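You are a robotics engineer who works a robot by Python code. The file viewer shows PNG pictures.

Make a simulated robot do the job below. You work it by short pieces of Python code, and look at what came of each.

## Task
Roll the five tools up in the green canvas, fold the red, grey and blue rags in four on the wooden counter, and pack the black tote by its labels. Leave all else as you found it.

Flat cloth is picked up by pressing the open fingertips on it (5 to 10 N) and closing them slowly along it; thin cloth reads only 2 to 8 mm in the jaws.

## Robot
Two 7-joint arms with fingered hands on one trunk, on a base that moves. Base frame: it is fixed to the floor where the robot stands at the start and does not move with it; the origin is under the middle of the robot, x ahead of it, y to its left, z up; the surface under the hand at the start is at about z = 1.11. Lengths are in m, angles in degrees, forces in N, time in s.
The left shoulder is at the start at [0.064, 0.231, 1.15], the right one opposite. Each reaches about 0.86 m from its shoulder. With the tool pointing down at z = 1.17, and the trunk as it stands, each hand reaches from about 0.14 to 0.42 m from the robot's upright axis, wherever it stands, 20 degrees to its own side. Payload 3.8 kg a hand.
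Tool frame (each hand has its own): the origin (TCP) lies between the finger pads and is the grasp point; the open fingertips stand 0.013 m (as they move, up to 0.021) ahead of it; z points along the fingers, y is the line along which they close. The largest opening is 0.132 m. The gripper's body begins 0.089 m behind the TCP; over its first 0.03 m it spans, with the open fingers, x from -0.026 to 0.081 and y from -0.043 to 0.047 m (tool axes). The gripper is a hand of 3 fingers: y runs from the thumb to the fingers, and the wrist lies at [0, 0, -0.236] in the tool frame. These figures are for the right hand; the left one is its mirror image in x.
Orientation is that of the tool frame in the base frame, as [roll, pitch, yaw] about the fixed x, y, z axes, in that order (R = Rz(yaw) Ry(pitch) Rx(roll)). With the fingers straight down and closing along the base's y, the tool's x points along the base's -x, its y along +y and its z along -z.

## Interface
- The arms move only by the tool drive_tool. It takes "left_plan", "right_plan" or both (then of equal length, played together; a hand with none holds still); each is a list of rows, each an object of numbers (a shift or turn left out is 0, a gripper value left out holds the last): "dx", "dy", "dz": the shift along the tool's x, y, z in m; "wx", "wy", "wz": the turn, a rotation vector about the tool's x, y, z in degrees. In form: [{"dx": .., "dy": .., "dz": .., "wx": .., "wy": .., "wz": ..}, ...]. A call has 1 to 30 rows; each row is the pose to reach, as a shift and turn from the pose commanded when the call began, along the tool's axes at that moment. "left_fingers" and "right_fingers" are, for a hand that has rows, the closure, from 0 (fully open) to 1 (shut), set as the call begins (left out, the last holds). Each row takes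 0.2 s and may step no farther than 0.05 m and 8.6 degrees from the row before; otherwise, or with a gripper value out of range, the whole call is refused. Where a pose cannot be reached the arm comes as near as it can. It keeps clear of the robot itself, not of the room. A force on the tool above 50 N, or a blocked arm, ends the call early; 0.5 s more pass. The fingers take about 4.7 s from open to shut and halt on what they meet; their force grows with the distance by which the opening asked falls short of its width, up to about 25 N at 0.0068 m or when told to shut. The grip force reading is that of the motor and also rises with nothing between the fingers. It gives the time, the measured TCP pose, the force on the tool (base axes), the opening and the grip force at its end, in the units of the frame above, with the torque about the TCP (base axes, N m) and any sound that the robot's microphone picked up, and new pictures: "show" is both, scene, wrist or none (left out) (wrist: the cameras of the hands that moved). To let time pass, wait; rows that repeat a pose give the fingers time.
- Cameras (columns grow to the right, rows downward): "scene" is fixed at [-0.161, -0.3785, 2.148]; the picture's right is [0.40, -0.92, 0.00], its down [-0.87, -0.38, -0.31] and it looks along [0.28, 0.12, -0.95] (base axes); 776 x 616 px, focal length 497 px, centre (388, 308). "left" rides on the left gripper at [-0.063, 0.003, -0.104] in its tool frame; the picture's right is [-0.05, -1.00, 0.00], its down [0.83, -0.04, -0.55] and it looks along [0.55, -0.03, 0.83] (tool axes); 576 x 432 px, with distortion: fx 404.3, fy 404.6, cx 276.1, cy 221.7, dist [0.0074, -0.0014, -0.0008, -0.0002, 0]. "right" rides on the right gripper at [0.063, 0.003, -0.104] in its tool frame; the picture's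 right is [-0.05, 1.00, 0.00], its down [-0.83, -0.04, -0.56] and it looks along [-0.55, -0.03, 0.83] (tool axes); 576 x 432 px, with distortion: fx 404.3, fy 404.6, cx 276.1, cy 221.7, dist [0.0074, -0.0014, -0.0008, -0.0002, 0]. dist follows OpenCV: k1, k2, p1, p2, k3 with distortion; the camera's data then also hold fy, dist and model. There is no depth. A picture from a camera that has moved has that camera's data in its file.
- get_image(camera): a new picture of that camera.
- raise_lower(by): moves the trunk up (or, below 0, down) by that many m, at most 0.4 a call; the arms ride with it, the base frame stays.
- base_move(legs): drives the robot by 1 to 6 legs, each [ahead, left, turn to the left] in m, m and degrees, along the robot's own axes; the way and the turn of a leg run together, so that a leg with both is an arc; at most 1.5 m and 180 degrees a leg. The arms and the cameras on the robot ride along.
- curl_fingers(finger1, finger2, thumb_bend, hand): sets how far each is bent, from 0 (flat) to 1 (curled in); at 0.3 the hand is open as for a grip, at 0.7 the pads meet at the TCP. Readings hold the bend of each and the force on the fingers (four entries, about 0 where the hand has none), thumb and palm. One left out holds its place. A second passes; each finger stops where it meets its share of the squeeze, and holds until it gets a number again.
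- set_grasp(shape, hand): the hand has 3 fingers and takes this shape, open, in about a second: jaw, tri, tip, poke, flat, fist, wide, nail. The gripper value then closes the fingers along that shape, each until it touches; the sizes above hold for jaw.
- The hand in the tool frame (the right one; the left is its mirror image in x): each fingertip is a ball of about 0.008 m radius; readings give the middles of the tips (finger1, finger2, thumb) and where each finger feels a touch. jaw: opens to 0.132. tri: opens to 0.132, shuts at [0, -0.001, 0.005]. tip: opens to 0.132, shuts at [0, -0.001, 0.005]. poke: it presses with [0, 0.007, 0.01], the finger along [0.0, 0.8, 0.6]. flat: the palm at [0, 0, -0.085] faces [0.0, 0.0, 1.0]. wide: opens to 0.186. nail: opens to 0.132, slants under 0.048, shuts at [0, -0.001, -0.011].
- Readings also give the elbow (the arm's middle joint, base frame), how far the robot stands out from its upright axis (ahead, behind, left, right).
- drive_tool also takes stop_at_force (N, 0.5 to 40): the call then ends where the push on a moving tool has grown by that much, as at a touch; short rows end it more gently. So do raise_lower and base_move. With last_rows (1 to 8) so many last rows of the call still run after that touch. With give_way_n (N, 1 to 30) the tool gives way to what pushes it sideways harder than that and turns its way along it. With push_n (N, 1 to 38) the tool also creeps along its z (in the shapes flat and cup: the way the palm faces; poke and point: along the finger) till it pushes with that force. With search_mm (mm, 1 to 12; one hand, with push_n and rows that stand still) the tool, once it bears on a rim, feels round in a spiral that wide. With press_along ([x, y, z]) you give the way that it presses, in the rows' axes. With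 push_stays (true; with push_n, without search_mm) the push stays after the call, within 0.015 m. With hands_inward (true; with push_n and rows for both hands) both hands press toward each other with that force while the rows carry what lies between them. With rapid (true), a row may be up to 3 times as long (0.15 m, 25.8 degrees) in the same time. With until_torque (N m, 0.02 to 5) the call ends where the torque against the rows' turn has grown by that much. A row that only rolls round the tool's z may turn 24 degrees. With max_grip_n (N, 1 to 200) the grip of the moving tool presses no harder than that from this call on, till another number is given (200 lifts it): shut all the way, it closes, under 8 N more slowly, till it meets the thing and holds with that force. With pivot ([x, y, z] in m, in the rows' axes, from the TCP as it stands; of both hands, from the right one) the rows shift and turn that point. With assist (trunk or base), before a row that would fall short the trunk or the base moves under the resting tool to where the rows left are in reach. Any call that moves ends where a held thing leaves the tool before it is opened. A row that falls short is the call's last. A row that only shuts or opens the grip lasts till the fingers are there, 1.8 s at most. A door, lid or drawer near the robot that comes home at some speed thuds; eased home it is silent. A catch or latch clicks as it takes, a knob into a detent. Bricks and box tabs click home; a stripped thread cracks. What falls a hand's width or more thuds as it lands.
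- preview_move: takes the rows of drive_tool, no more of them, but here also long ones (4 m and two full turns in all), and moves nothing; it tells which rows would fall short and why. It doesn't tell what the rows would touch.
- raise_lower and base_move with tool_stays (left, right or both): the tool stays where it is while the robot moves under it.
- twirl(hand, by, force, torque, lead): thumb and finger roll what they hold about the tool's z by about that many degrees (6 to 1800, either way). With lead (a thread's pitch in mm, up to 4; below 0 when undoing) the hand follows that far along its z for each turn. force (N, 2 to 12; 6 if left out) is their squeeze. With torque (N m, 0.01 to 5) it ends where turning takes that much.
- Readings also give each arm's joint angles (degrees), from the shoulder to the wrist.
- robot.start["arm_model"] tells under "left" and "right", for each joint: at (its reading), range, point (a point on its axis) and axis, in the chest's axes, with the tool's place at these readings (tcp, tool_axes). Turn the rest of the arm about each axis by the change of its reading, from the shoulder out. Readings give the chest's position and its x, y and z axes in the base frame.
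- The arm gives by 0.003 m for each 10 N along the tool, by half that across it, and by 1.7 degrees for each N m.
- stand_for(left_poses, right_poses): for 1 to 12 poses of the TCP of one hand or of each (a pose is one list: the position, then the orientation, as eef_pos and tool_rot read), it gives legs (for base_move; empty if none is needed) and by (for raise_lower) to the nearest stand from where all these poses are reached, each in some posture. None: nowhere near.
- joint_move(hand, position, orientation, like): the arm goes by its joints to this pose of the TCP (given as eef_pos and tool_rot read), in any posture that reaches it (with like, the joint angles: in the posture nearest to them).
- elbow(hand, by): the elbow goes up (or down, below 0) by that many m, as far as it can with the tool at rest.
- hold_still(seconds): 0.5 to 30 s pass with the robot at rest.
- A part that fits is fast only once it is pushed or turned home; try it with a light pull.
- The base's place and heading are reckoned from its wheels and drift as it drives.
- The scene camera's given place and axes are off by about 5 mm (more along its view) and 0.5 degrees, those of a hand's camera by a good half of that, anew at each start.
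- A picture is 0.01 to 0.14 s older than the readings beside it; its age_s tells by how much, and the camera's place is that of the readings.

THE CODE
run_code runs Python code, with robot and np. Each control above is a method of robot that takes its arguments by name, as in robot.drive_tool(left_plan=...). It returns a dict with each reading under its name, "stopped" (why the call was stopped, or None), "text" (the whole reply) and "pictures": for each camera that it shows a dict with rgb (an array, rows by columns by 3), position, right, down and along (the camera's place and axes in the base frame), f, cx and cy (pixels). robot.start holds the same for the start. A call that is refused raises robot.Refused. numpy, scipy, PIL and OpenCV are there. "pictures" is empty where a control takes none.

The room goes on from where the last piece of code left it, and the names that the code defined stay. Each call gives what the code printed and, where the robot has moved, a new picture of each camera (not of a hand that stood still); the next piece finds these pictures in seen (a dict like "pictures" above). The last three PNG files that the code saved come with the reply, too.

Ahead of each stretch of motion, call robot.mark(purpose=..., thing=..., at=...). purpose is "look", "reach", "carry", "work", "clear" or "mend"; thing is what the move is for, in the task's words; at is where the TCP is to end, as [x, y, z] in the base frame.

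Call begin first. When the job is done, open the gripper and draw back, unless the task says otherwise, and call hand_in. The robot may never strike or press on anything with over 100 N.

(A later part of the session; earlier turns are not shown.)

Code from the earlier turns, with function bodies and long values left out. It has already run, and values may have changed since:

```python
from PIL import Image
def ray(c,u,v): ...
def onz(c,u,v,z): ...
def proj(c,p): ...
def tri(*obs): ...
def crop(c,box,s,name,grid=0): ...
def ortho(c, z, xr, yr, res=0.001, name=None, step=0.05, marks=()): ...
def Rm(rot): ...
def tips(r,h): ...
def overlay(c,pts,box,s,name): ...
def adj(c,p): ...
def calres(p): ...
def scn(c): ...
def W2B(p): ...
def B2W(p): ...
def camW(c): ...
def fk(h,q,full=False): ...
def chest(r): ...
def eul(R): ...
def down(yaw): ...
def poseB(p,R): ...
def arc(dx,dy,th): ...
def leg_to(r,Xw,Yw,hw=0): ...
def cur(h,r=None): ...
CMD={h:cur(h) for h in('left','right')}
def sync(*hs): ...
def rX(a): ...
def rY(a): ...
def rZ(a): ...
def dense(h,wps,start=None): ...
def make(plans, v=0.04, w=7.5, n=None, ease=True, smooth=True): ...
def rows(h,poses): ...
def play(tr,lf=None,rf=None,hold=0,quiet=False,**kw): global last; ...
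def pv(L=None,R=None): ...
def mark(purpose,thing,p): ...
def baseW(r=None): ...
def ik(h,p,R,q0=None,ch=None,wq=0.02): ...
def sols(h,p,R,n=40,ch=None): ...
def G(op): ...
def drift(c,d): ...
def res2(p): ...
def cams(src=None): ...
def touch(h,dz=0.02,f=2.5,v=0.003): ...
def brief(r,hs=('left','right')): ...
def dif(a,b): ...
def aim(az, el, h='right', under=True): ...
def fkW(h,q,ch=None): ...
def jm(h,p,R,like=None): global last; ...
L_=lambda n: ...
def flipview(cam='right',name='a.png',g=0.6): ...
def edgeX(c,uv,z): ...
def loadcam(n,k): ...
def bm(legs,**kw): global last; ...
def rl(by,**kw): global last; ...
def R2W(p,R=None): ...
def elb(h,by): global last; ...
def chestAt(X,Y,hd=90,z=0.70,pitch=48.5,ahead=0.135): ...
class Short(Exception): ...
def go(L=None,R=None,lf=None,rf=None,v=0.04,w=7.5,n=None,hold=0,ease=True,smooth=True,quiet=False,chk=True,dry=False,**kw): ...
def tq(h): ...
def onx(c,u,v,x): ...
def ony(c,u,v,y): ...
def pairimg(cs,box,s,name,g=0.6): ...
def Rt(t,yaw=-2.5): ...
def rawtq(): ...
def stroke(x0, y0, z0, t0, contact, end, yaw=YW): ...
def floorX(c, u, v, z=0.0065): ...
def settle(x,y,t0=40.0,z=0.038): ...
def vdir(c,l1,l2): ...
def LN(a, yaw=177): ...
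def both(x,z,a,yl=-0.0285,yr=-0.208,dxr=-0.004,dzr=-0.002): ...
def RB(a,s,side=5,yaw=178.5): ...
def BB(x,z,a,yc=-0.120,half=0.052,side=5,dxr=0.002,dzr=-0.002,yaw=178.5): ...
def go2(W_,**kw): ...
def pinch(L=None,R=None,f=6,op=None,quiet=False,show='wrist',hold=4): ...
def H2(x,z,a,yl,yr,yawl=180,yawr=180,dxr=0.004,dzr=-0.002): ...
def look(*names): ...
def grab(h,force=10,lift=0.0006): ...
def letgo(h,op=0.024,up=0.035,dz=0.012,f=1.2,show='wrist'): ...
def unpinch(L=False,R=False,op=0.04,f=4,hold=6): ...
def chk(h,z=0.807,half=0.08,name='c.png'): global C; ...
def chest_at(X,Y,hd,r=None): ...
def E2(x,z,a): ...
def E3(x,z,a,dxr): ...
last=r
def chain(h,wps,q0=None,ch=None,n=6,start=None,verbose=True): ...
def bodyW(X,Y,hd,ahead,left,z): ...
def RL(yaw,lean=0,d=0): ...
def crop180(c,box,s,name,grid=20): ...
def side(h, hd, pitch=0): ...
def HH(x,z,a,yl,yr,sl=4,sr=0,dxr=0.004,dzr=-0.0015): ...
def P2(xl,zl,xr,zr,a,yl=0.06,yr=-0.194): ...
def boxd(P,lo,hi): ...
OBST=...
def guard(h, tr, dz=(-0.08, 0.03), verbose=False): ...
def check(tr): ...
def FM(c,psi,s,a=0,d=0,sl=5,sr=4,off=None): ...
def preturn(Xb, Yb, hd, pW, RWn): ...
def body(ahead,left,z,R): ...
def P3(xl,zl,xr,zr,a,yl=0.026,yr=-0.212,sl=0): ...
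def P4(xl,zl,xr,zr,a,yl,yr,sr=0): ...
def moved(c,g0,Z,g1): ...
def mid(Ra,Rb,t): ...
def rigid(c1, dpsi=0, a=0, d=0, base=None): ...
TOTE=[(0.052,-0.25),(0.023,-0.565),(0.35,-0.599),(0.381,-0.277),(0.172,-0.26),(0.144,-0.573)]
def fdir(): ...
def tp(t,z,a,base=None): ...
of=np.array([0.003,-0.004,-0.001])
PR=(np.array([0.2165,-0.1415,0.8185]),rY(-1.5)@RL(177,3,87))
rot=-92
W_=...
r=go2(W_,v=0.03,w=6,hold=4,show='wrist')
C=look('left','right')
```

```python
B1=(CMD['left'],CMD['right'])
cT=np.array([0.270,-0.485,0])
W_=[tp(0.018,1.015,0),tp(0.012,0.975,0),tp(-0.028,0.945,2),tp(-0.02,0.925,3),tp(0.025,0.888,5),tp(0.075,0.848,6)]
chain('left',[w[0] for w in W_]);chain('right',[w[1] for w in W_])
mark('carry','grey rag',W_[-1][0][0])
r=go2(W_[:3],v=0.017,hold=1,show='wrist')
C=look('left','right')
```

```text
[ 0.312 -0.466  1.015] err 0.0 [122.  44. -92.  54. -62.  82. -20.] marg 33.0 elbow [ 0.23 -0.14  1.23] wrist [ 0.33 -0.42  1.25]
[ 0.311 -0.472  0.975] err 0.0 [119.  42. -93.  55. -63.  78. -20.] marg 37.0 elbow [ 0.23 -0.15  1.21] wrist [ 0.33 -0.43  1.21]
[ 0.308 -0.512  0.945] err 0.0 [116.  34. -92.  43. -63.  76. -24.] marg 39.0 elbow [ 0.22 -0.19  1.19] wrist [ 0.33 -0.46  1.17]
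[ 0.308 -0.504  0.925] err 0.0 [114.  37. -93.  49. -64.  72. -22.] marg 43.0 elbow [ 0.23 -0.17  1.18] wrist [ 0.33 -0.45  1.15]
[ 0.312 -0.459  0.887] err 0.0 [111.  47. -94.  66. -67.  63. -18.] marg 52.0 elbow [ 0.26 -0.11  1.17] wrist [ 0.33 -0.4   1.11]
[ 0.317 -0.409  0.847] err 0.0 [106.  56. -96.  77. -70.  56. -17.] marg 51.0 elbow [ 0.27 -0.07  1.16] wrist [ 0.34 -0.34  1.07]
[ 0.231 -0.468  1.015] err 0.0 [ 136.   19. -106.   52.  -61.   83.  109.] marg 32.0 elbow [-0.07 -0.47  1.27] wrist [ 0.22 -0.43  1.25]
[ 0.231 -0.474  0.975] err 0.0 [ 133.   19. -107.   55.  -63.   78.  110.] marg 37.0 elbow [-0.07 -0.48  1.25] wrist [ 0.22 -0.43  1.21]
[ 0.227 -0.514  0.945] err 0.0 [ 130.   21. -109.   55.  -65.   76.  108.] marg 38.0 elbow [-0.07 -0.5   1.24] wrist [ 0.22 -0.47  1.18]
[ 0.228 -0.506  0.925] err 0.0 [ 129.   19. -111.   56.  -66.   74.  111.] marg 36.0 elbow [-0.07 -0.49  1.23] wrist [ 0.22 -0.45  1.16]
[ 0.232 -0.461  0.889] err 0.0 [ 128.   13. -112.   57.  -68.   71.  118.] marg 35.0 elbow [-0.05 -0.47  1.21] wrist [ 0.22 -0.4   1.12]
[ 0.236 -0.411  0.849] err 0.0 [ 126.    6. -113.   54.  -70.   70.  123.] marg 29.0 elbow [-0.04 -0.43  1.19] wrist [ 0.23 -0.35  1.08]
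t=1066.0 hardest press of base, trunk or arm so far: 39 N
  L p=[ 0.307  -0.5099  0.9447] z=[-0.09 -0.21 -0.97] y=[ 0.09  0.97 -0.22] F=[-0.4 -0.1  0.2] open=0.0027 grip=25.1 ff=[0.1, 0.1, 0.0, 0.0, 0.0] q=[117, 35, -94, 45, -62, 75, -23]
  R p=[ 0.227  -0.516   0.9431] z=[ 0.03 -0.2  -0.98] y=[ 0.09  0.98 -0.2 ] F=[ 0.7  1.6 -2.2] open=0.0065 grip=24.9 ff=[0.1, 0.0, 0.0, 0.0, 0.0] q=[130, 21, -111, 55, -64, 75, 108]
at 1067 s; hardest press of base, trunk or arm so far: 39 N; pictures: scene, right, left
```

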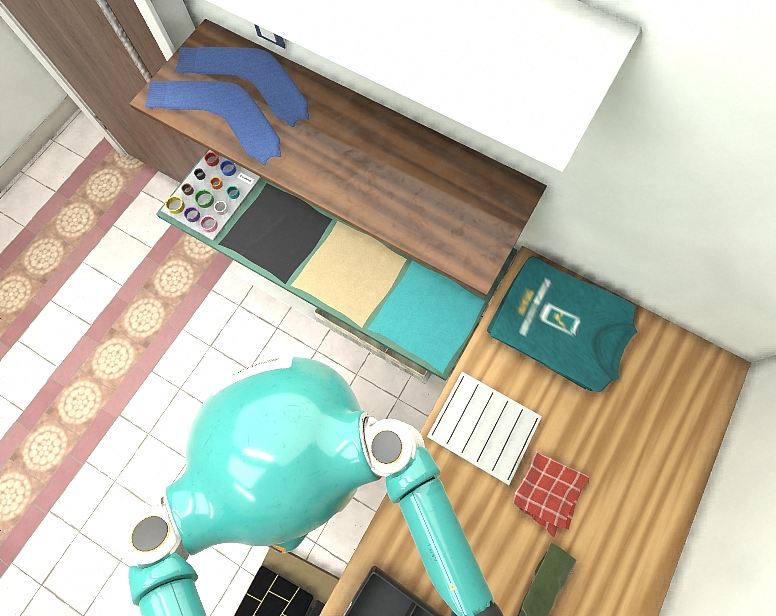

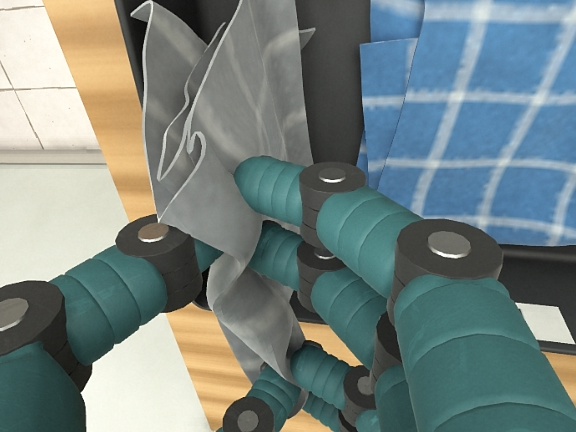

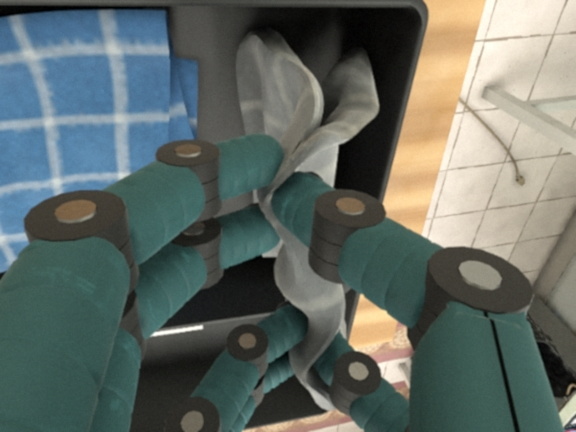

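```python
W_=[tp(-0.012,0.925,3),tp(0.035,0.888,5),tp(0.085,0.848,6)]
r=go2(W_,v=0.016,hold=1,show='wrist')
Cg=cams(r['pictures'])
Image.fromarray(np.hstack([Cg['left']['rgb'],Cg['right']['rgb']])).save('c.png')
mark('clear','grey rag',[0.30,-0.42,0.97])
w=tp(0.087,0.85,6)
r=go(L=[w[0]],R=[w[1]],lf=G(0.05),rf=G(0.056),n=2,hold=5,quiet=True)
print(r['left_wrist_force'],r['right_wrist_force'])
W_=[tp(0.092,0.89,3),tp(0.07,0.985,-6)]
r=go2(W_,v=0.02,hold=2,show='wrist')
C=look('left','right')
ortho(C['left'],0.82,(0.13,0.39),(-0.6,-0.3),0.0004,'a.png',step=0.02)
ortho(C['right'],0.82,(0.13,0.39),(-0.6,-0.3),0.0004,'b.png',step=0.02)
```

```text
t=1069.5 hardest press of base, trunk or arm so far: 39 N
  L p=[ 0.3173 -0.397   0.847 ] z=[-0.09 -0.27 -0.96] y=[ 0.08  0.96 -0.28] F=[-0.8 -0.3  0.3] open=0.0027 grip=25.2 ff=[0.0, 0.1, 0.0, 0.0, 0.0] q=[107, 58, -97, 80, -70, 55, -16]
  R p=[ 0.2369 -0.4044  0.8464] z=[ 0.04 -0.27 -0.96] y=[ 0.08  0.96 -0.27] F=[ 1.1  1.4 -2. ] open=0.0065 grip=24.3 ff=[0.0, 0.0, 0.1, 0.0, 0.0] q=[127, 5, -114, 55, -69, 69, 124]
[0.0, -0.3, 0.3] [1.4, -0.1, -1.8]
t=1073.2 hardest press of base, trunk or arm so far: 39 N
  L p=[ 0.3161 -0.4122  0.9855] z=[-0.07 -0.08 -0.99] y=[ 0.09  0.99 -0.08] F=[ 0.5 -0.   0.2] open=0.0493 grip=0.1 ff=[0.1, 0.1, 0.0, 0.1, 0.1] q=[122, 50, -96, 65, -63, 82, -17]
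  R p=[ 0.2354 -0.4189  0.9827] z=[ 0.05 -0.07 -1.  ] y=[ 0.09  0.99 -0.06] F=[-0.1  1.3 -1.9] open=0.0560 grip=0.0 ff=[0.0, 0.0, 0.1, 0.1, 0.0] q=[134, 18, -103, 56, -59, 78, 114]
at 1073 s; hardest press of base, trunk or arm so far: 39 N; pictures: scene, right, left, c.png, a.png, b.png
```

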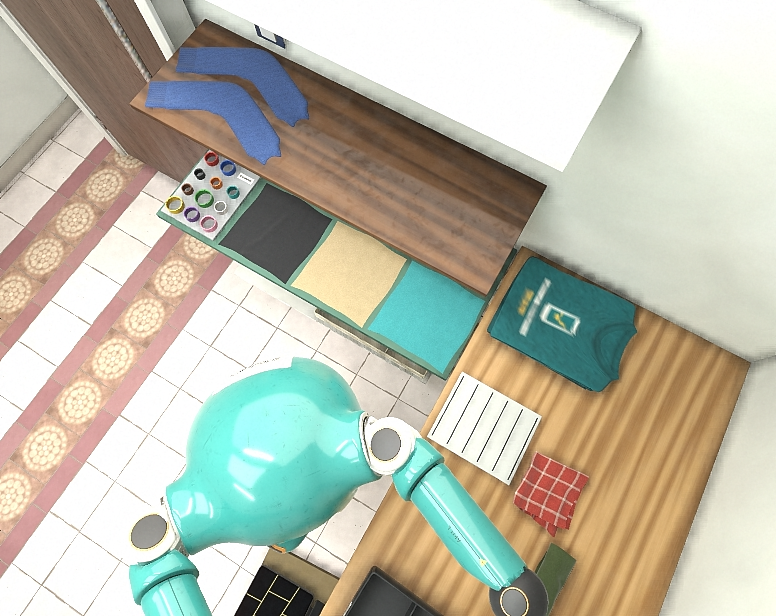

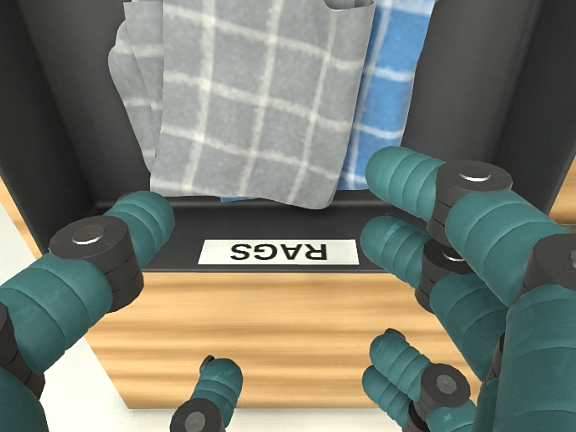

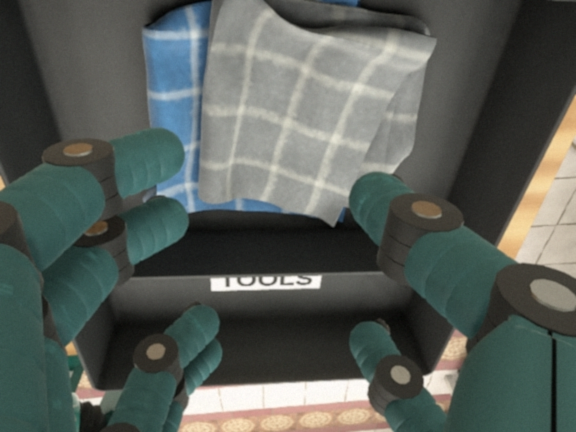

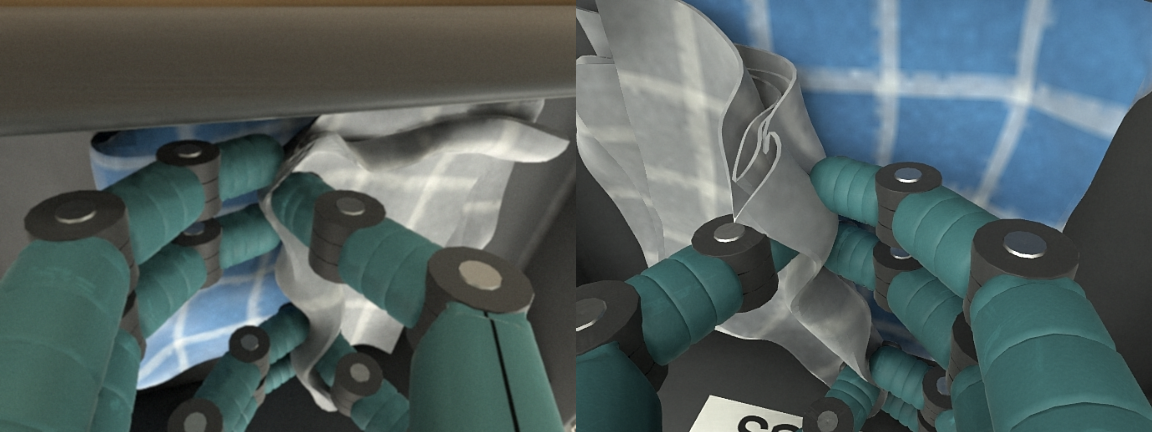

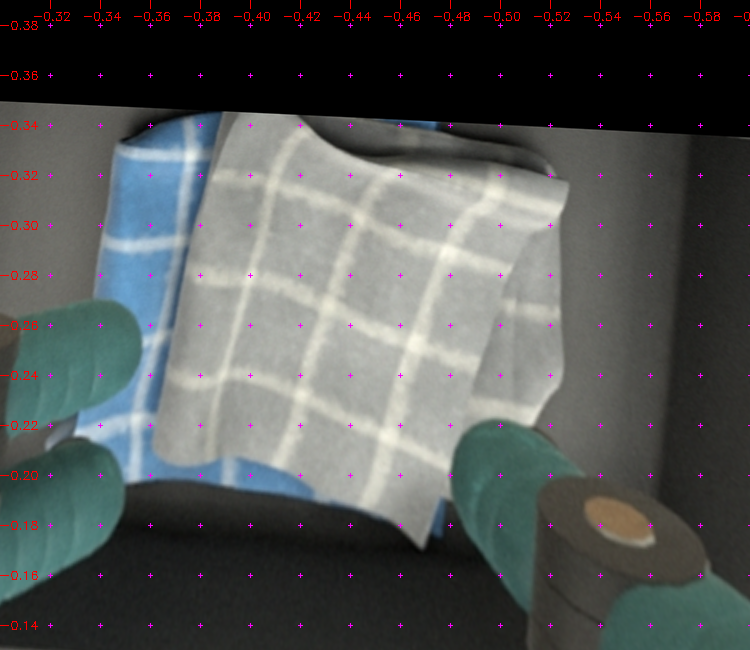

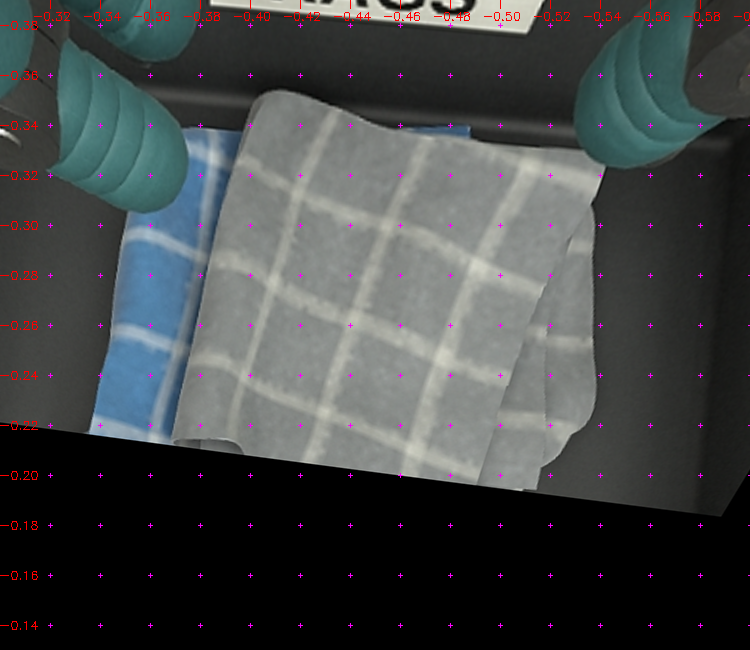

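```python
print(OBST)
C=look('scene')
ortho(C['scene'],0.808,(0.22,0.50),(-0.04,0.28),0.0004,'a.png',step=0.02)
```

```text
{'wall shelf': ([-1.03, 0.388, 1.085], [-0.02, 0.72, 1.115]), 'upper shelf': ([-1.03, 0.41, 1.5], [0.0, 0.72, 1.56]), 'tote': ([0.02, -0.6, 0.8], [0.385, -0.245, 0.88]), 'counter': ([0, -1.5, 0.7], [0.7, 0.72, 0.812])}
at 1073 s; hardest press of base, trunk or arm so far: 39 N; pictures: a.png
```

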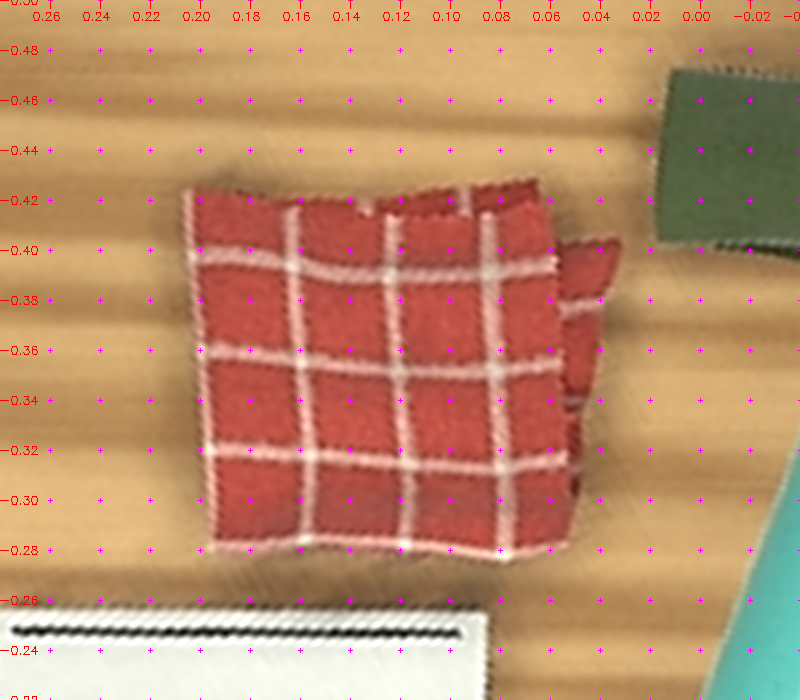

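```python
for st in [(-0.246,-0.065,0),(-0.246,-0.065,4),(-0.246,-0.05,2)]:
    ch=chest_at(*st); b,hh=baseW(); Z=rZ(st[2]-hh)
    S0={h:(np.r_[st[0],st[1],0]+Z@(CMD[h][0]-np.r_[b,0]),Z@CMD[h][1]) for h in('left','right')}
    W_=[FM([0.295,0.122,0.90],178,0.043,3,0,sl=4,sr=3,off=of),FM([0.295,0.123,0.817],180,0.043,3,0,sl=4,sr=3,off=of),FM([0.32,0.11,0.93],178,0.043,9,0,sl=4,sr=3,off=of),FM([0.31,0.04,1.03],140,0.043,6,-30,sl=4,sr=3,off=of)]
    print(st,S0['left'][0].round(3))
    chain('left',[w[0] for w in W_],ch=ch,start=S0['left']);chain('right',[w[1] for w in W_],ch=ch,start=S0['right'])
```

```text
(-0.246, -0.065, 0) [0.365 0.082 0.985]
[0.297 0.165 0.9  ] err 0.0 [ 120.   68. -107.   94.  -71.   64.   42.] marg 40.0 elbow [0.07 0.36 1.23] wrist [0.28 0.18 1.14]
[0.295 0.166 0.817] err 0.0 [ 113.   64. -110.   93.  -76.   55.   46.] marg 37.0 elbow [0.08 0.35 1.2 ] wrist [0.28 0.18 1.05]
[0.322 0.153 0.93 ] err 0.0 [ 123.   68. -107.   94.  -74.   63.   45.] marg 40.0 elbow [0.06 0.35 1.25] wrist [0.29 0.17 1.16]
[0.338 0.073 1.03 ] err 0.0 [128.  55. -96.  76. -63.  81.   4.] marg 34.0 elbow [0.09 0.29 1.27] wrist [0.33 0.1  1.26]
[0.296 0.075 0.899] err 0.0 [124.  10. -99.  49. -66.  73.  63.] marg 33.0 elbow [ 0.12 -0.18  1.19] wrist [0.28 0.06 1.13]
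[0.298 0.076 0.816] err 0.0 [ 116.    5. -102.   44.  -69.   68.   60.] marg 28.0 elbow [ 0.12 -0.17  1.13] wrist [0.29 0.06 1.05]
[0.321 0.063 0.929] err 0.0 [ 127.   13. -100.   53.  -68.   71.   65.] marg 36.0 elbow [ 0.12 -0.19  1.21] wrist [0.28 0.05 1.16]
[0.285 0.003 1.029] err 0.0 [ 139.   26. -102.   69.  -60.   78.  104.] marg 31.0 elbow [ 0.1  -0.25  1.3 ] wrist [0.26 0.01 1.26]
(-0.246, -0.065, 4) [0.353 0.124 0.985]
[0.297 0.165 0.9  ] err 0.0 [ 120.   62. -106.   90.  -70.   65.   40.] marg 41.0 elbow [0.06 0.35 1.23] wrist [0.28 0.18 1.14]
[0.295 0.166 0.817] err 0.0 [ 113.   58. -109.   88.  -74.   56.   43.] marg 38.0 elbow [0.07 0.35 1.19] wrist [0.28 0.18 1.05]
[0.322 0.153 0.93 ] err 0.0 [ 123.   61. -106.   90.  -72.   63.   42.] marg 41.0 elbow [0.06 0.35 1.24] wrist [0.29 0.17 1.16]
[0.338 0.073 1.03 ] err 0.0 [128.  48. -95.  70. -62.  82.   1.] marg 33.0 elbow [0.09 0.28 1.26] wrist [0.33 0.1  1.26]
[0.296 0.075 0.899] err 0.0 [ 124.   17. -100.   57.  -67.   71.   68.] marg 40.0 elbow [ 0.14 -0.19  1.2 ] wrist [0.28 0.06 1.13]
[0.298 0.076 0.816] err 0.0 [ 116.   12. -103.   53.  -70.   65.   65.] marg 35.0 elbow [ 0.14 -0.18  1.15] wrist [0.29 0.06 1.05]
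[0.321 0.063 0.929] err 0.0 [ 127.   20. -101.   60.  -69.   69.   69.] marg 43.0 elbow [ 0.14 -0.2   1.22] wrist [0.28 0.05 1.16]
[0.285 0.003 1.029] err 0.0 [ 139.   32. -103.   74.  -61.   77.  108.] marg 31.0 elbow [ 0.12 -0.26  1.3 ] wrist [0.26 0.01 1.26]
(-0.246, -0.05, 2) [0.36  0.118 0.985]
[0.297 0.165 0.9  ] err 0.0 [ 121.   63. -107.   92.  -70.   64.   43.] marg 40.0 elbow [0.07 0.36 1.23] wrist [0.28 0.18 1.14]
[0.295 0.166 0.817] err 0.0 [ 113.   59. -110.   91.  -75.   55.   47.] marg 37.0 elbow [0.08 0.35 1.19] wrist [0.28 0.18 1.05]
[0.322 0.153 0.93 ] err 0.0 [ 124.   63. -106.   92.  -73.   63.   45.] marg 41.0 elbow [0.07 0.36 1.25] wrist [0.29 0.17 1.16]
[0.338 0.073 1.03 ] err 0.0 [128.  50. -96.  72. -63.  82.   4.] marg 33.0 elbow [0.09 0.29 1.26] wrist [0.33 0.1  1.26]
[0.296 0.075 0.899] err 0.0 [ 124.   17. -100.   58.  -67.   71.   67.] marg 40.0 elbow [ 0.13 -0.19  1.2 ] wrist [0.28 0.06 1.13]
[0.298 0.076 0.816] err 0.0 [ 116.   12. -103.   54.  -70.   65.   64.] marg 35.0 elbow [ 0.13 -0.18  1.15] wrist [0.29 0.06 1.05]
[0.321 0.063 0.929] err 0.0 [ 127.   20. -101.   61.  -70.   69.   68.] marg 43.0 elbow [ 0.13 -0.2   1.22] wrist [0.28 0.05 1.16]
[0.285 0.003 1.029] err 0.0 [ 139.   32. -103.   75.  -61.   77.  106.] marg 31.0 elbow [ 0.11 -0.25  1.3 ] wrist [0.26 0.01 1.26]
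at 1073 s; hardest press of base, trunk or arm so far: 39 N; pictures: none, as the robot has not moved
```

```python
mark('reach','red rag',[0.29,0.165,0.88])
r=bm([leg_to(last,-0.25,-0.072,0)])
W_=[FM([0.289,0.122,0.875],180,0.043,2,0,sl=4,sr=3,off=of)]
chain('left',[w[0] for w in W_]);chain('right',[w[1] for w in W_])
r=go2(W_,lf=G(0.036),rf=G(0.04),v=0.03,hold=1,show='wrist')
print(B2W(r['left_elbow']).round(3))
C=look()
ortho(C['left'],0.810,(0.22,0.46),(0.0,0.24),0.0004,'a.png',step=0.02)
ortho(C['right'],0.810,(0.22,0.46),(0.0,0.24),0.0004,'b.png',step=0.02)
```

```text
t=1075.7 hardest press of base, trunk or arm so far: 39 N
  L p=[0.3566 0.0863 0.9852] z=[-0.01 -0.1  -0.99] y=[-0.59  0.8  -0.08] F=[0.3 0.1 0.2] open=0.0493 grip=0.1 ff=[0.1, 0.1, 0.0, 0.1, 0.0] q=[122, 50, -96, 65, -63, 82, -17]
  R p=[0.3009 0.0284 0.9823] z=[ 0.08 -0.02 -1.  ] y=[-0.59  0.8  -0.06] F=[-0.6  0.7 -2. ] open=0.0560 grip=0.1 ff=[0.1, 0.0, 0.1, 0.0, 0.0] q=[134, 18, -103, 56, -59, 78, 114]
base (array([-0.2538, -0.0683]), np.float64(0.8692754071996234)) elbows [0.1  0.27 1.23] [ 0.11 -0.21  1.25] [0.69, 0.28, 0.41, 0.31]
[0.289 0.165 0.875] err 0.0 [ 118.   66. -108.   93.  -71.   62.   43.] marg 39.0 elbow [0.06 0.35 1.22] wrist [0.28 0.18 1.11]
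[0.292 0.075 0.874] err 0.0 [121.   8. -99.  47. -66.  72.  60.] marg 31.0 elbow [ 0.12 -0.18  1.17] wrist [0.28 0.06 1.11]
t=1078.0 hardest press of base, trunk or arm so far: 39 N
  L p=[0.2889 0.1659 0.8748] z=[ 0.04 -0.07 -1.  ] y=[-1.   -0.   -0.04] F=[0.4 0.3 0.2] open=0.0355 grip=0.0 ff=[0.1, 0.0, 0.0, 0.0, 0.1] q=[118, 66, -108, 93, -72, 62, 44]
  R p=[0.2924 0.0755 0.8742] z=[ 0.04  0.05 -1.  ] y=[-1.    0.   -0.04] F=[-0.5  1.  -2.1] open=0.0393 grip=0.2 ff=[0.0, 0.0, 0.0, 0.0, 0.0] q=[121, 8, -99, 47, -67, 73, 61]
[0.062 0.354 1.222]
at 1078 s; hardest press of base, trunk or arm so far: 39 N; pictures: scene, right, left, a.png, b.png
```

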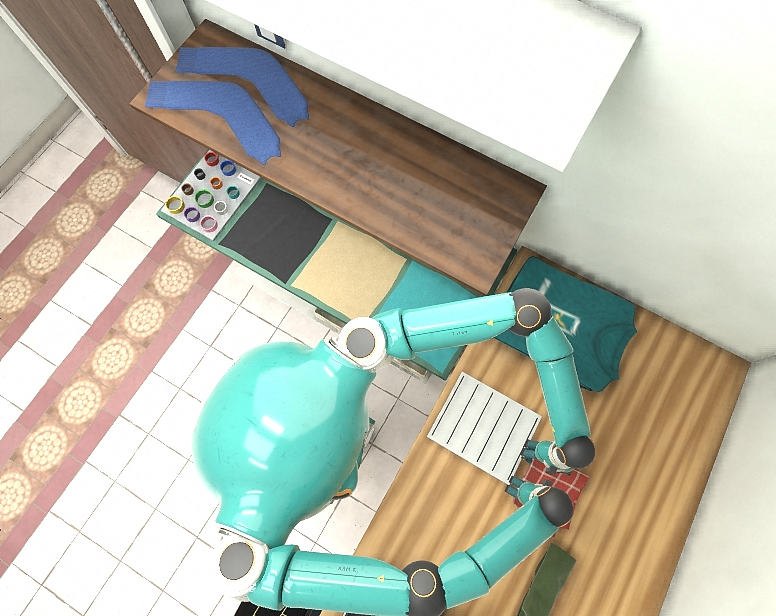

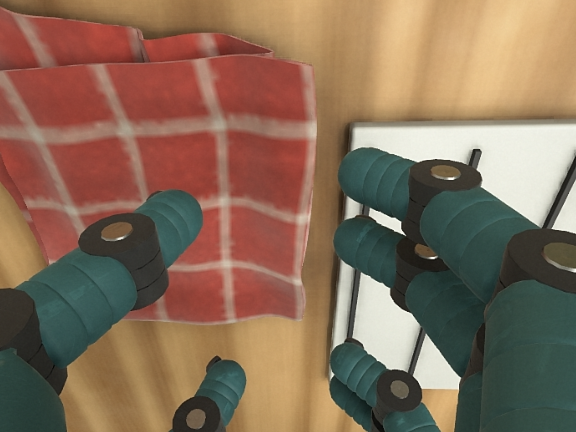

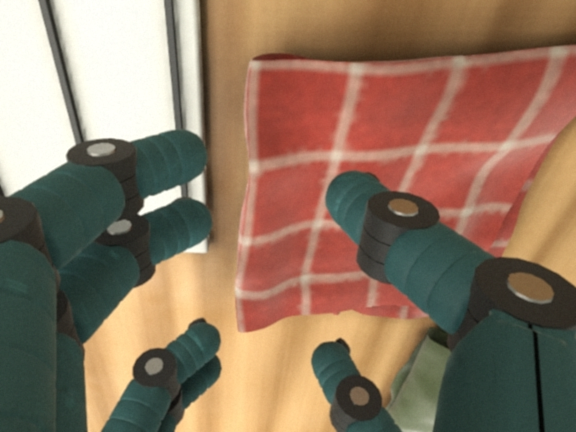

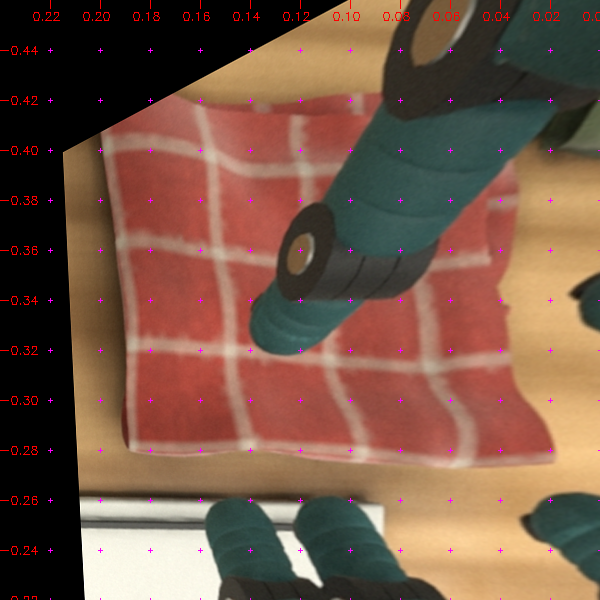

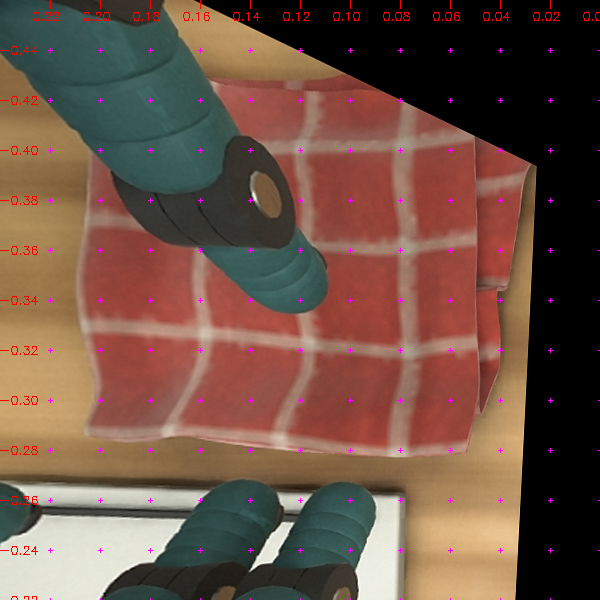

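```python
RLr=rY(-2)@RL(180,-4,90); RRr=rY(-1.5)@RL(180,3,90)
Lw=[(np.array([0.288,0.167,0.84]),RLr),(np.array([0.290,0.167,0.826]),RLr),(np.array([0.2955,0.167,0.8185]),RLr)]
Rw=[(np.array([0.292,0.076,0.839]),RRr),(np.array([0.295,0.076,0.825]),RRr),(np.array([0.3015,0.076,0.8175]),RRr)]
r=go(L=Lw,R=Rw,lf=G(0.028),rf=G(0.032),v=0.01,show='wrist')
chk('left',0.808,0.06,'a.png'); chk('right',0.808,0.06,'b.png')
```

```text
t=1079.8 hardest press of base, trunk or arm so far: 39 N
  L p=[0.2955 0.1677 0.819 ] z=[ 0.04 -0.07 -1.  ] y=[-1.   -0.   -0.04] F=[0.4 0.1 0.2] open=0.0278 grip=0.0 ff=[0.1, 0.1, 0.0, 0.1, 0.1] q=[112, 62, -108, 89, -74, 57, 43]
  R p=[0.301  0.0763 0.8171] z=[ 0.02  0.05 -1.  ] y=[-1.    0.   -0.02] F=[-0.7  0.9 -1.8] open=0.0320 grip=0.1 ff=[0.0, 0.0, 0.0, 0.1, 0.0] q=[114, 3, -100, 36, -68, 71, 55]
[array([0.2731, 0.1792, 0.813 ]), array([0.2744, 0.1556, 0.8142]), array([0.3185, 0.1675, 0.816 ])]
[array([0.2775, 0.0645, 0.8113]), array([0.2782, 0.0891, 0.8123]), array([0.326 , 0.0761, 0.8139])]
at 1080 s; hardest press of base, trunk or arm so far: 39 N; pictures: scene, right, left, a.png, b.png
```

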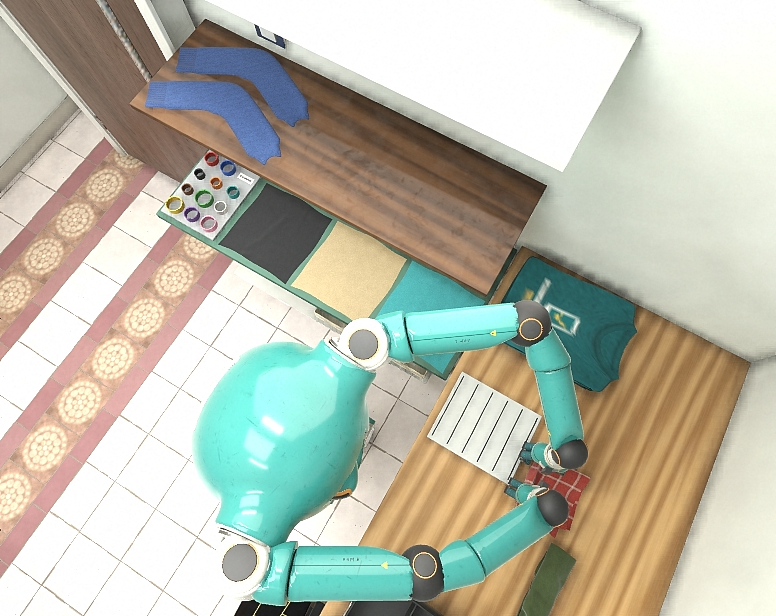

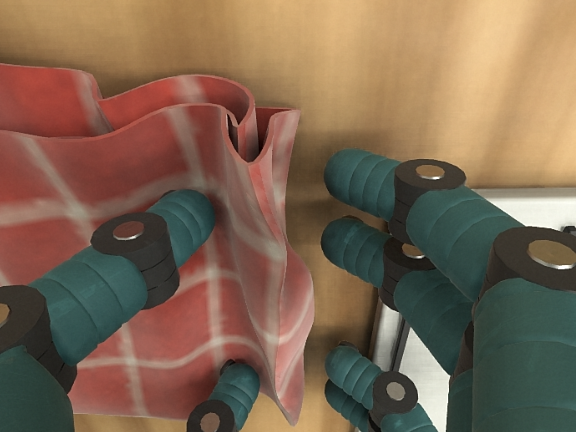

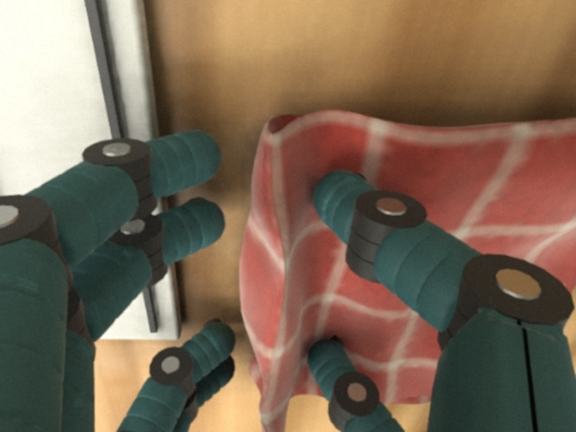

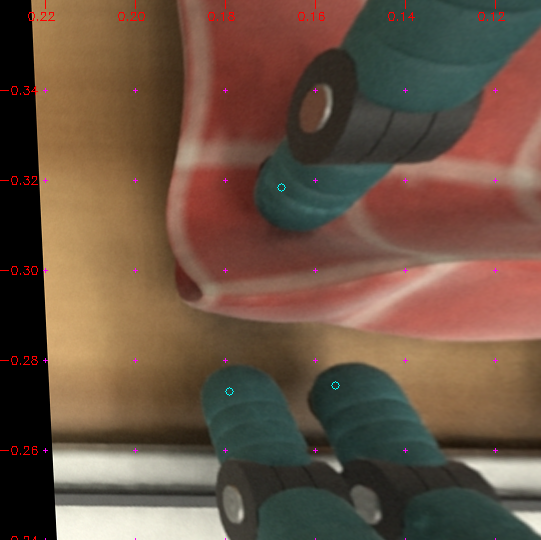

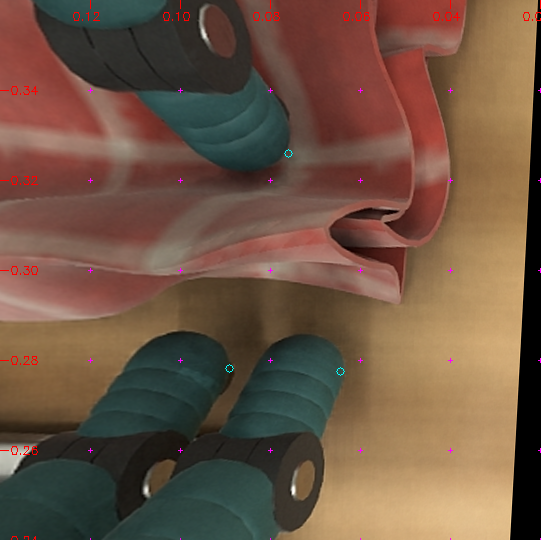

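```python
mark('carry','red rag',[0.31,0.167,0.85])
r=pinch(True,True,f=6,hold=5)
r=go(L=[(CMD['left'][0]*[1,1,0]+[0.008,0,0.848],CMD['left'][1])],R=[(CMD['right'][0]*[1,1,0]+[0.008,0.001,0.847],CMD['right'][1])],v=0.01,show='wrist')
print(r['left_fingertips'],r['right_fingertips'])
C=look('left','right')
crop(C['left'],(150,40,450,400),2.5,'a.png',20);crop(C['right'],(40,20,340,300),3,'b.png',20)
```

```text
pressed {'left': np.float64(0.8139), 'right': np.float64(0.8133)} {'left': 7.0, 'right': 7.4}
t=1085.5 hardest press of base, trunk or arm so far: 39 N
  L p=[0.296  0.1673 0.8154] z=[ 0.04 -0.07 -1.  ] y=[-1.   -0.   -0.04] F=[1.3 0.3 5.8] open=0.0000 grip=25.2 ff=[0.0, 0.1, 0.0, 0.0, 0.0] q=[111, 62, -108, 89, -75, 56, 43]
  R p=[0.3015 0.0786 0.8128] z=[ 0.03  0.06 -1.  ] y=[-1.    0.   -0.03] F=[-2.   2.4  5.2] open=0.0057 grip=25.3 ff=[0.0, 0.1, 0.0, 0.1, 0.1] q=[114, 2, -100, 35, -68, 71, 55]
t=1087.1 hardest press of base, trunk or arm so far: 39 N
  L p=[0.3038 0.1675 0.8472] z=[ 0.04 -0.07 -1.  ] y=[-1.   -0.   -0.04] F=[ 0.4 -0.2  0.3] open=0.0000 grip=24.7 ff=[0.1, 0.0, 0.0, 0.0, 0.0] q=[114, 63, -107, 88, -73, 61, 41]
  R p=[0.3097 0.0784 0.8443] z=[ 0.02  0.05 -1.  ] y=[-1.    0.   -0.02] F=[-0.6  1.4 -2. ] open=0.0053 grip=25.1 ff=[0.1, 0.0, 0.1, 0.1, 0.1] q=[116, 2, -98, 32, -67, 74, 53]
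[[-0.0118, 0.0065, 0.0049], [0.0117, 0.0046, 0.0051], [-0.0004, -0.0118, 0.0036]] [[0.0125, -0.0001, 0.0029], [-0.0123, 0.001, 0.0053], [0.0, -0.0161, 0.003]]
at 1088 s; hardest press of base, trunk or arm so far: 39 N; pictures: scene, right, left, a.png, b.png
```

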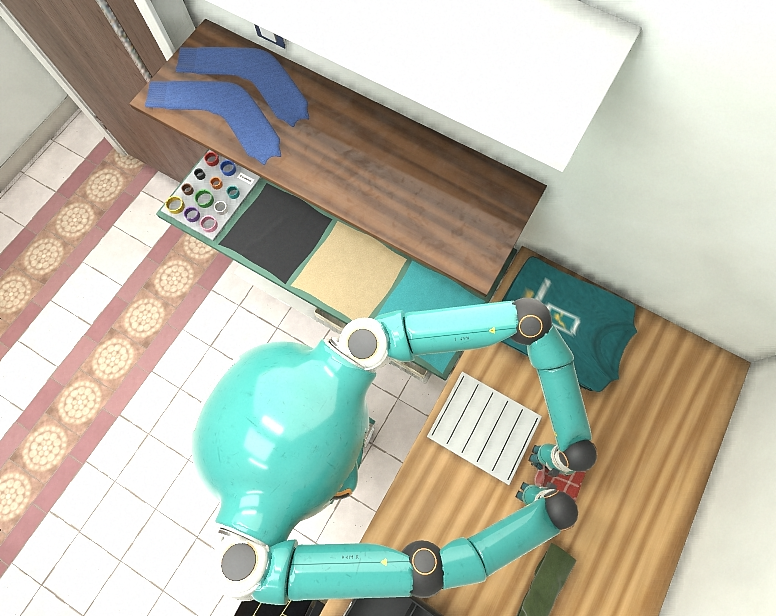

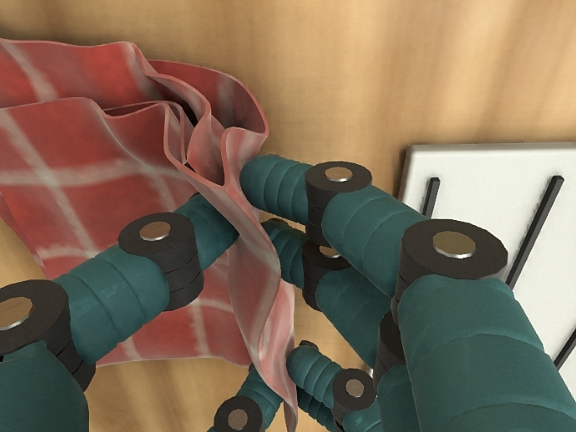

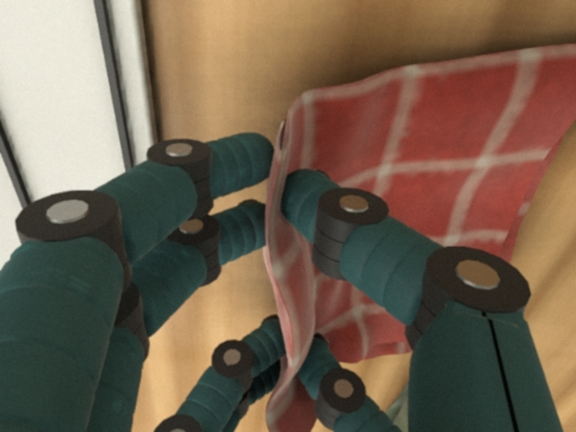

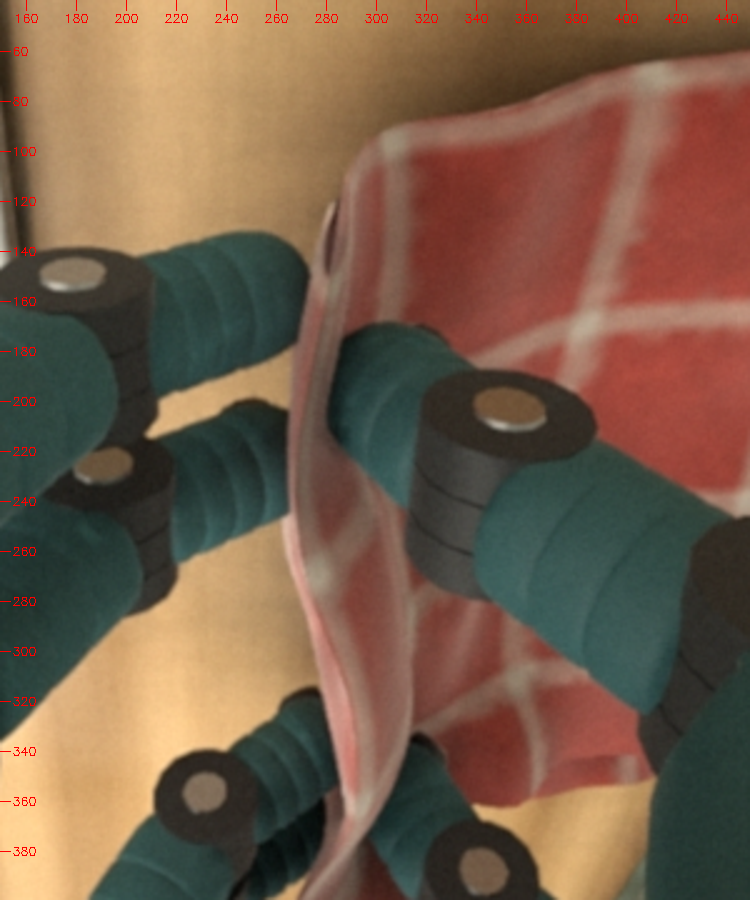

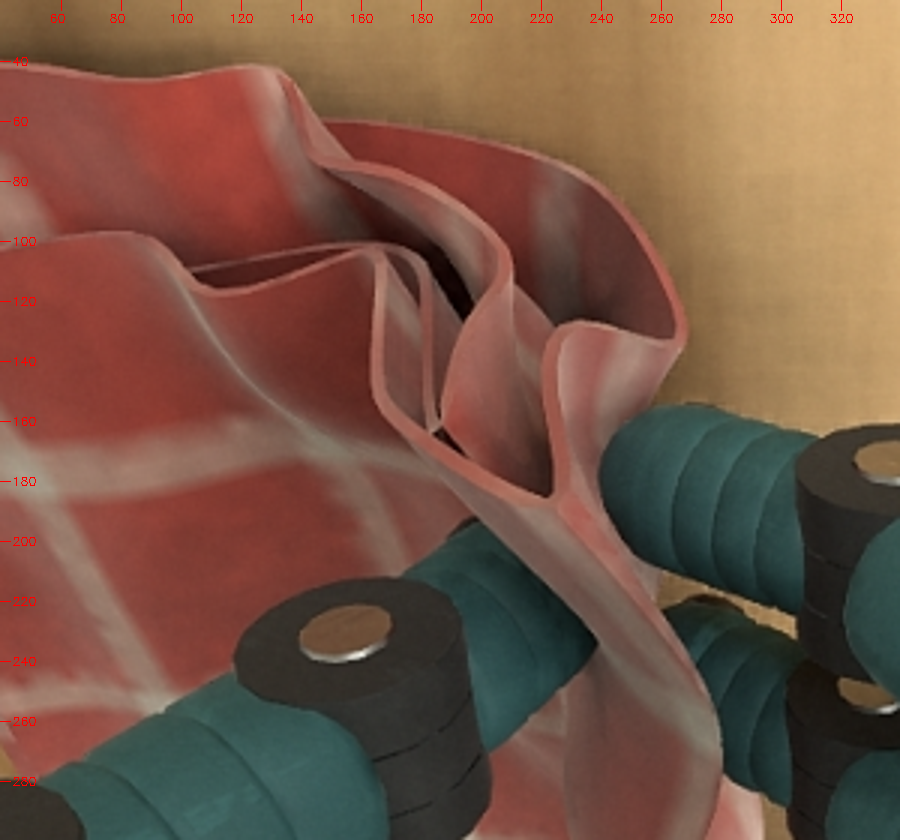

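```python
print(fdir())
W_=[rigid([0.335,0.118,0.915],0,9,0),rigid([0.34,0.08,0.99],-15,9,-10),rigid([0.345,0.015,1.04],-54,8,-55)]
chain('left',[w[0] for w in W_]);chain('right',[w[1] for w in W_])
mark('carry','red rag',[0.30,-0.46,1.04])
r=go2(W_,v=0.03,w=6)
if not r['bad']:
    r=bm([leg_to(last,-0.245,-0.125,-39)])
    r=robot.hold_still(seconds=0.8)
C=look()
print(fdir(),(CMD['left'][0]+CMD['right'][0])/2)
ortho(C['left'],0.878,(0.1,0.42),(-0.65,-0.24),0.0006,'a.png',step=0.05,marks=TOTE)
ortho(C['right'],0.878,(0.1,0.42),(-0.65,-0.24),0.0006,'b.png',step=0.05,marks=TOTE)
```

```text
93.57862392274437
[0.332 0.162 0.915] err 0.0 [ 120.   66. -105.   91.  -77.   60.   45.] marg 42.0 elbow [0.06 0.35 1.23] wrist [0.29 0.18 1.15]
[0.349 0.123 0.991] err 0.0 [ 125.   62. -100.   83.  -69.   70.   27.] marg 45.0 elbow [0.07 0.32 1.25] wrist [0.31 0.15 1.22]
[0.379 0.043 1.04 ] err 0.0 [124.  45. -91.  55. -62.  85. -19.] marg 30.0 elbow [0.11 0.23 1.24] wrist [0.37 0.09 1.27]
[0.338 0.074 0.915] err 0.0 [124.   8. -99.  42. -70.  72.  59.] marg 31.0 elbow [ 0.11 -0.17  1.19] wrist [0.29 0.06 1.15]
[0.331 0.037 0.989] err 0.0 [132.  17. -99.  53. -67.  76.  76.] marg 38.0 elbow [ 0.11 -0.21  1.24] wrist [0.29 0.03 1.22]
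[ 0.311 -0.013  1.04 ] err 0.0 [ 139.   22. -103.   58.  -61.   85.  113.] marg 30.0 elbow [ 0.1  -0.23  1.29] wrist [0.28 0.01 1.27]
t=1091.2 hardest press of base, trunk or arm so far: 39 N
  L p=[0.3776 0.0432 1.0385] z=[ 0.04 -0.18 -0.98] y=[-0.58  0.8  -0.17] F=[-0.6 -0.8  0.3] open=0.0000 grip=25.2 ff=[0.0, 0.0, 0.1, 0.0, 0.0] q=[124, 45, -90, 56, -63, 85, -19]
  R p=[ 0.3113 -0.0143  1.0364] z=[ 0.14 -0.1  -0.99] y=[-0.58  0.8  -0.16] F=[ 0.5  2.  -1.8] open=0.0050 grip=24.8 ff=[0.0, 0.1, 0.0, 0.0, 0.0] q=[138, 23, -103, 58, -62, 84, 113]
t=1094.0 hardest press of base, trunk or arm so far: 39 N
  L p=[ 0.3105 -0.4502  1.0383] z=[-0.08 -0.17 -0.98] y=[ 0.07  0.98 -0.17] F=[-1.4 -0.4  0.1] open=0.0000 grip=25.3 ff=[0.0, 0.1, 0.0, 0.1, 0.1] q=[124, 45, -90, 56, -63, 85, -19]
  R p=[ 0.2227 -0.4507  1.037 ] z=[ 0.04 -0.17 -0.99] y=[ 0.07  0.98 -0.16] F=[ 2.   1.1 -2.2] open=0.0050 grip=24.8 ff=[0.0, 0.0, 0.0, 0.1, 0.1] q=[138, 23, -102, 58, -62, 85, 113]
base (array([-0.2475, -0.1289]), np.float64(-39.330724592800365)) elbows [ 0.23 -0.13  1.24] [-0.08 -0.48  1.28] [0.7, 0.28, 0.38, 0.3]
0.2920989203143851 [ 0.2666 -0.4505  1.0376]
at 1096 s; hardest press of base, trunk or arm so far: 39 N; pictures: scene, right, left, a.png, b.png
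```

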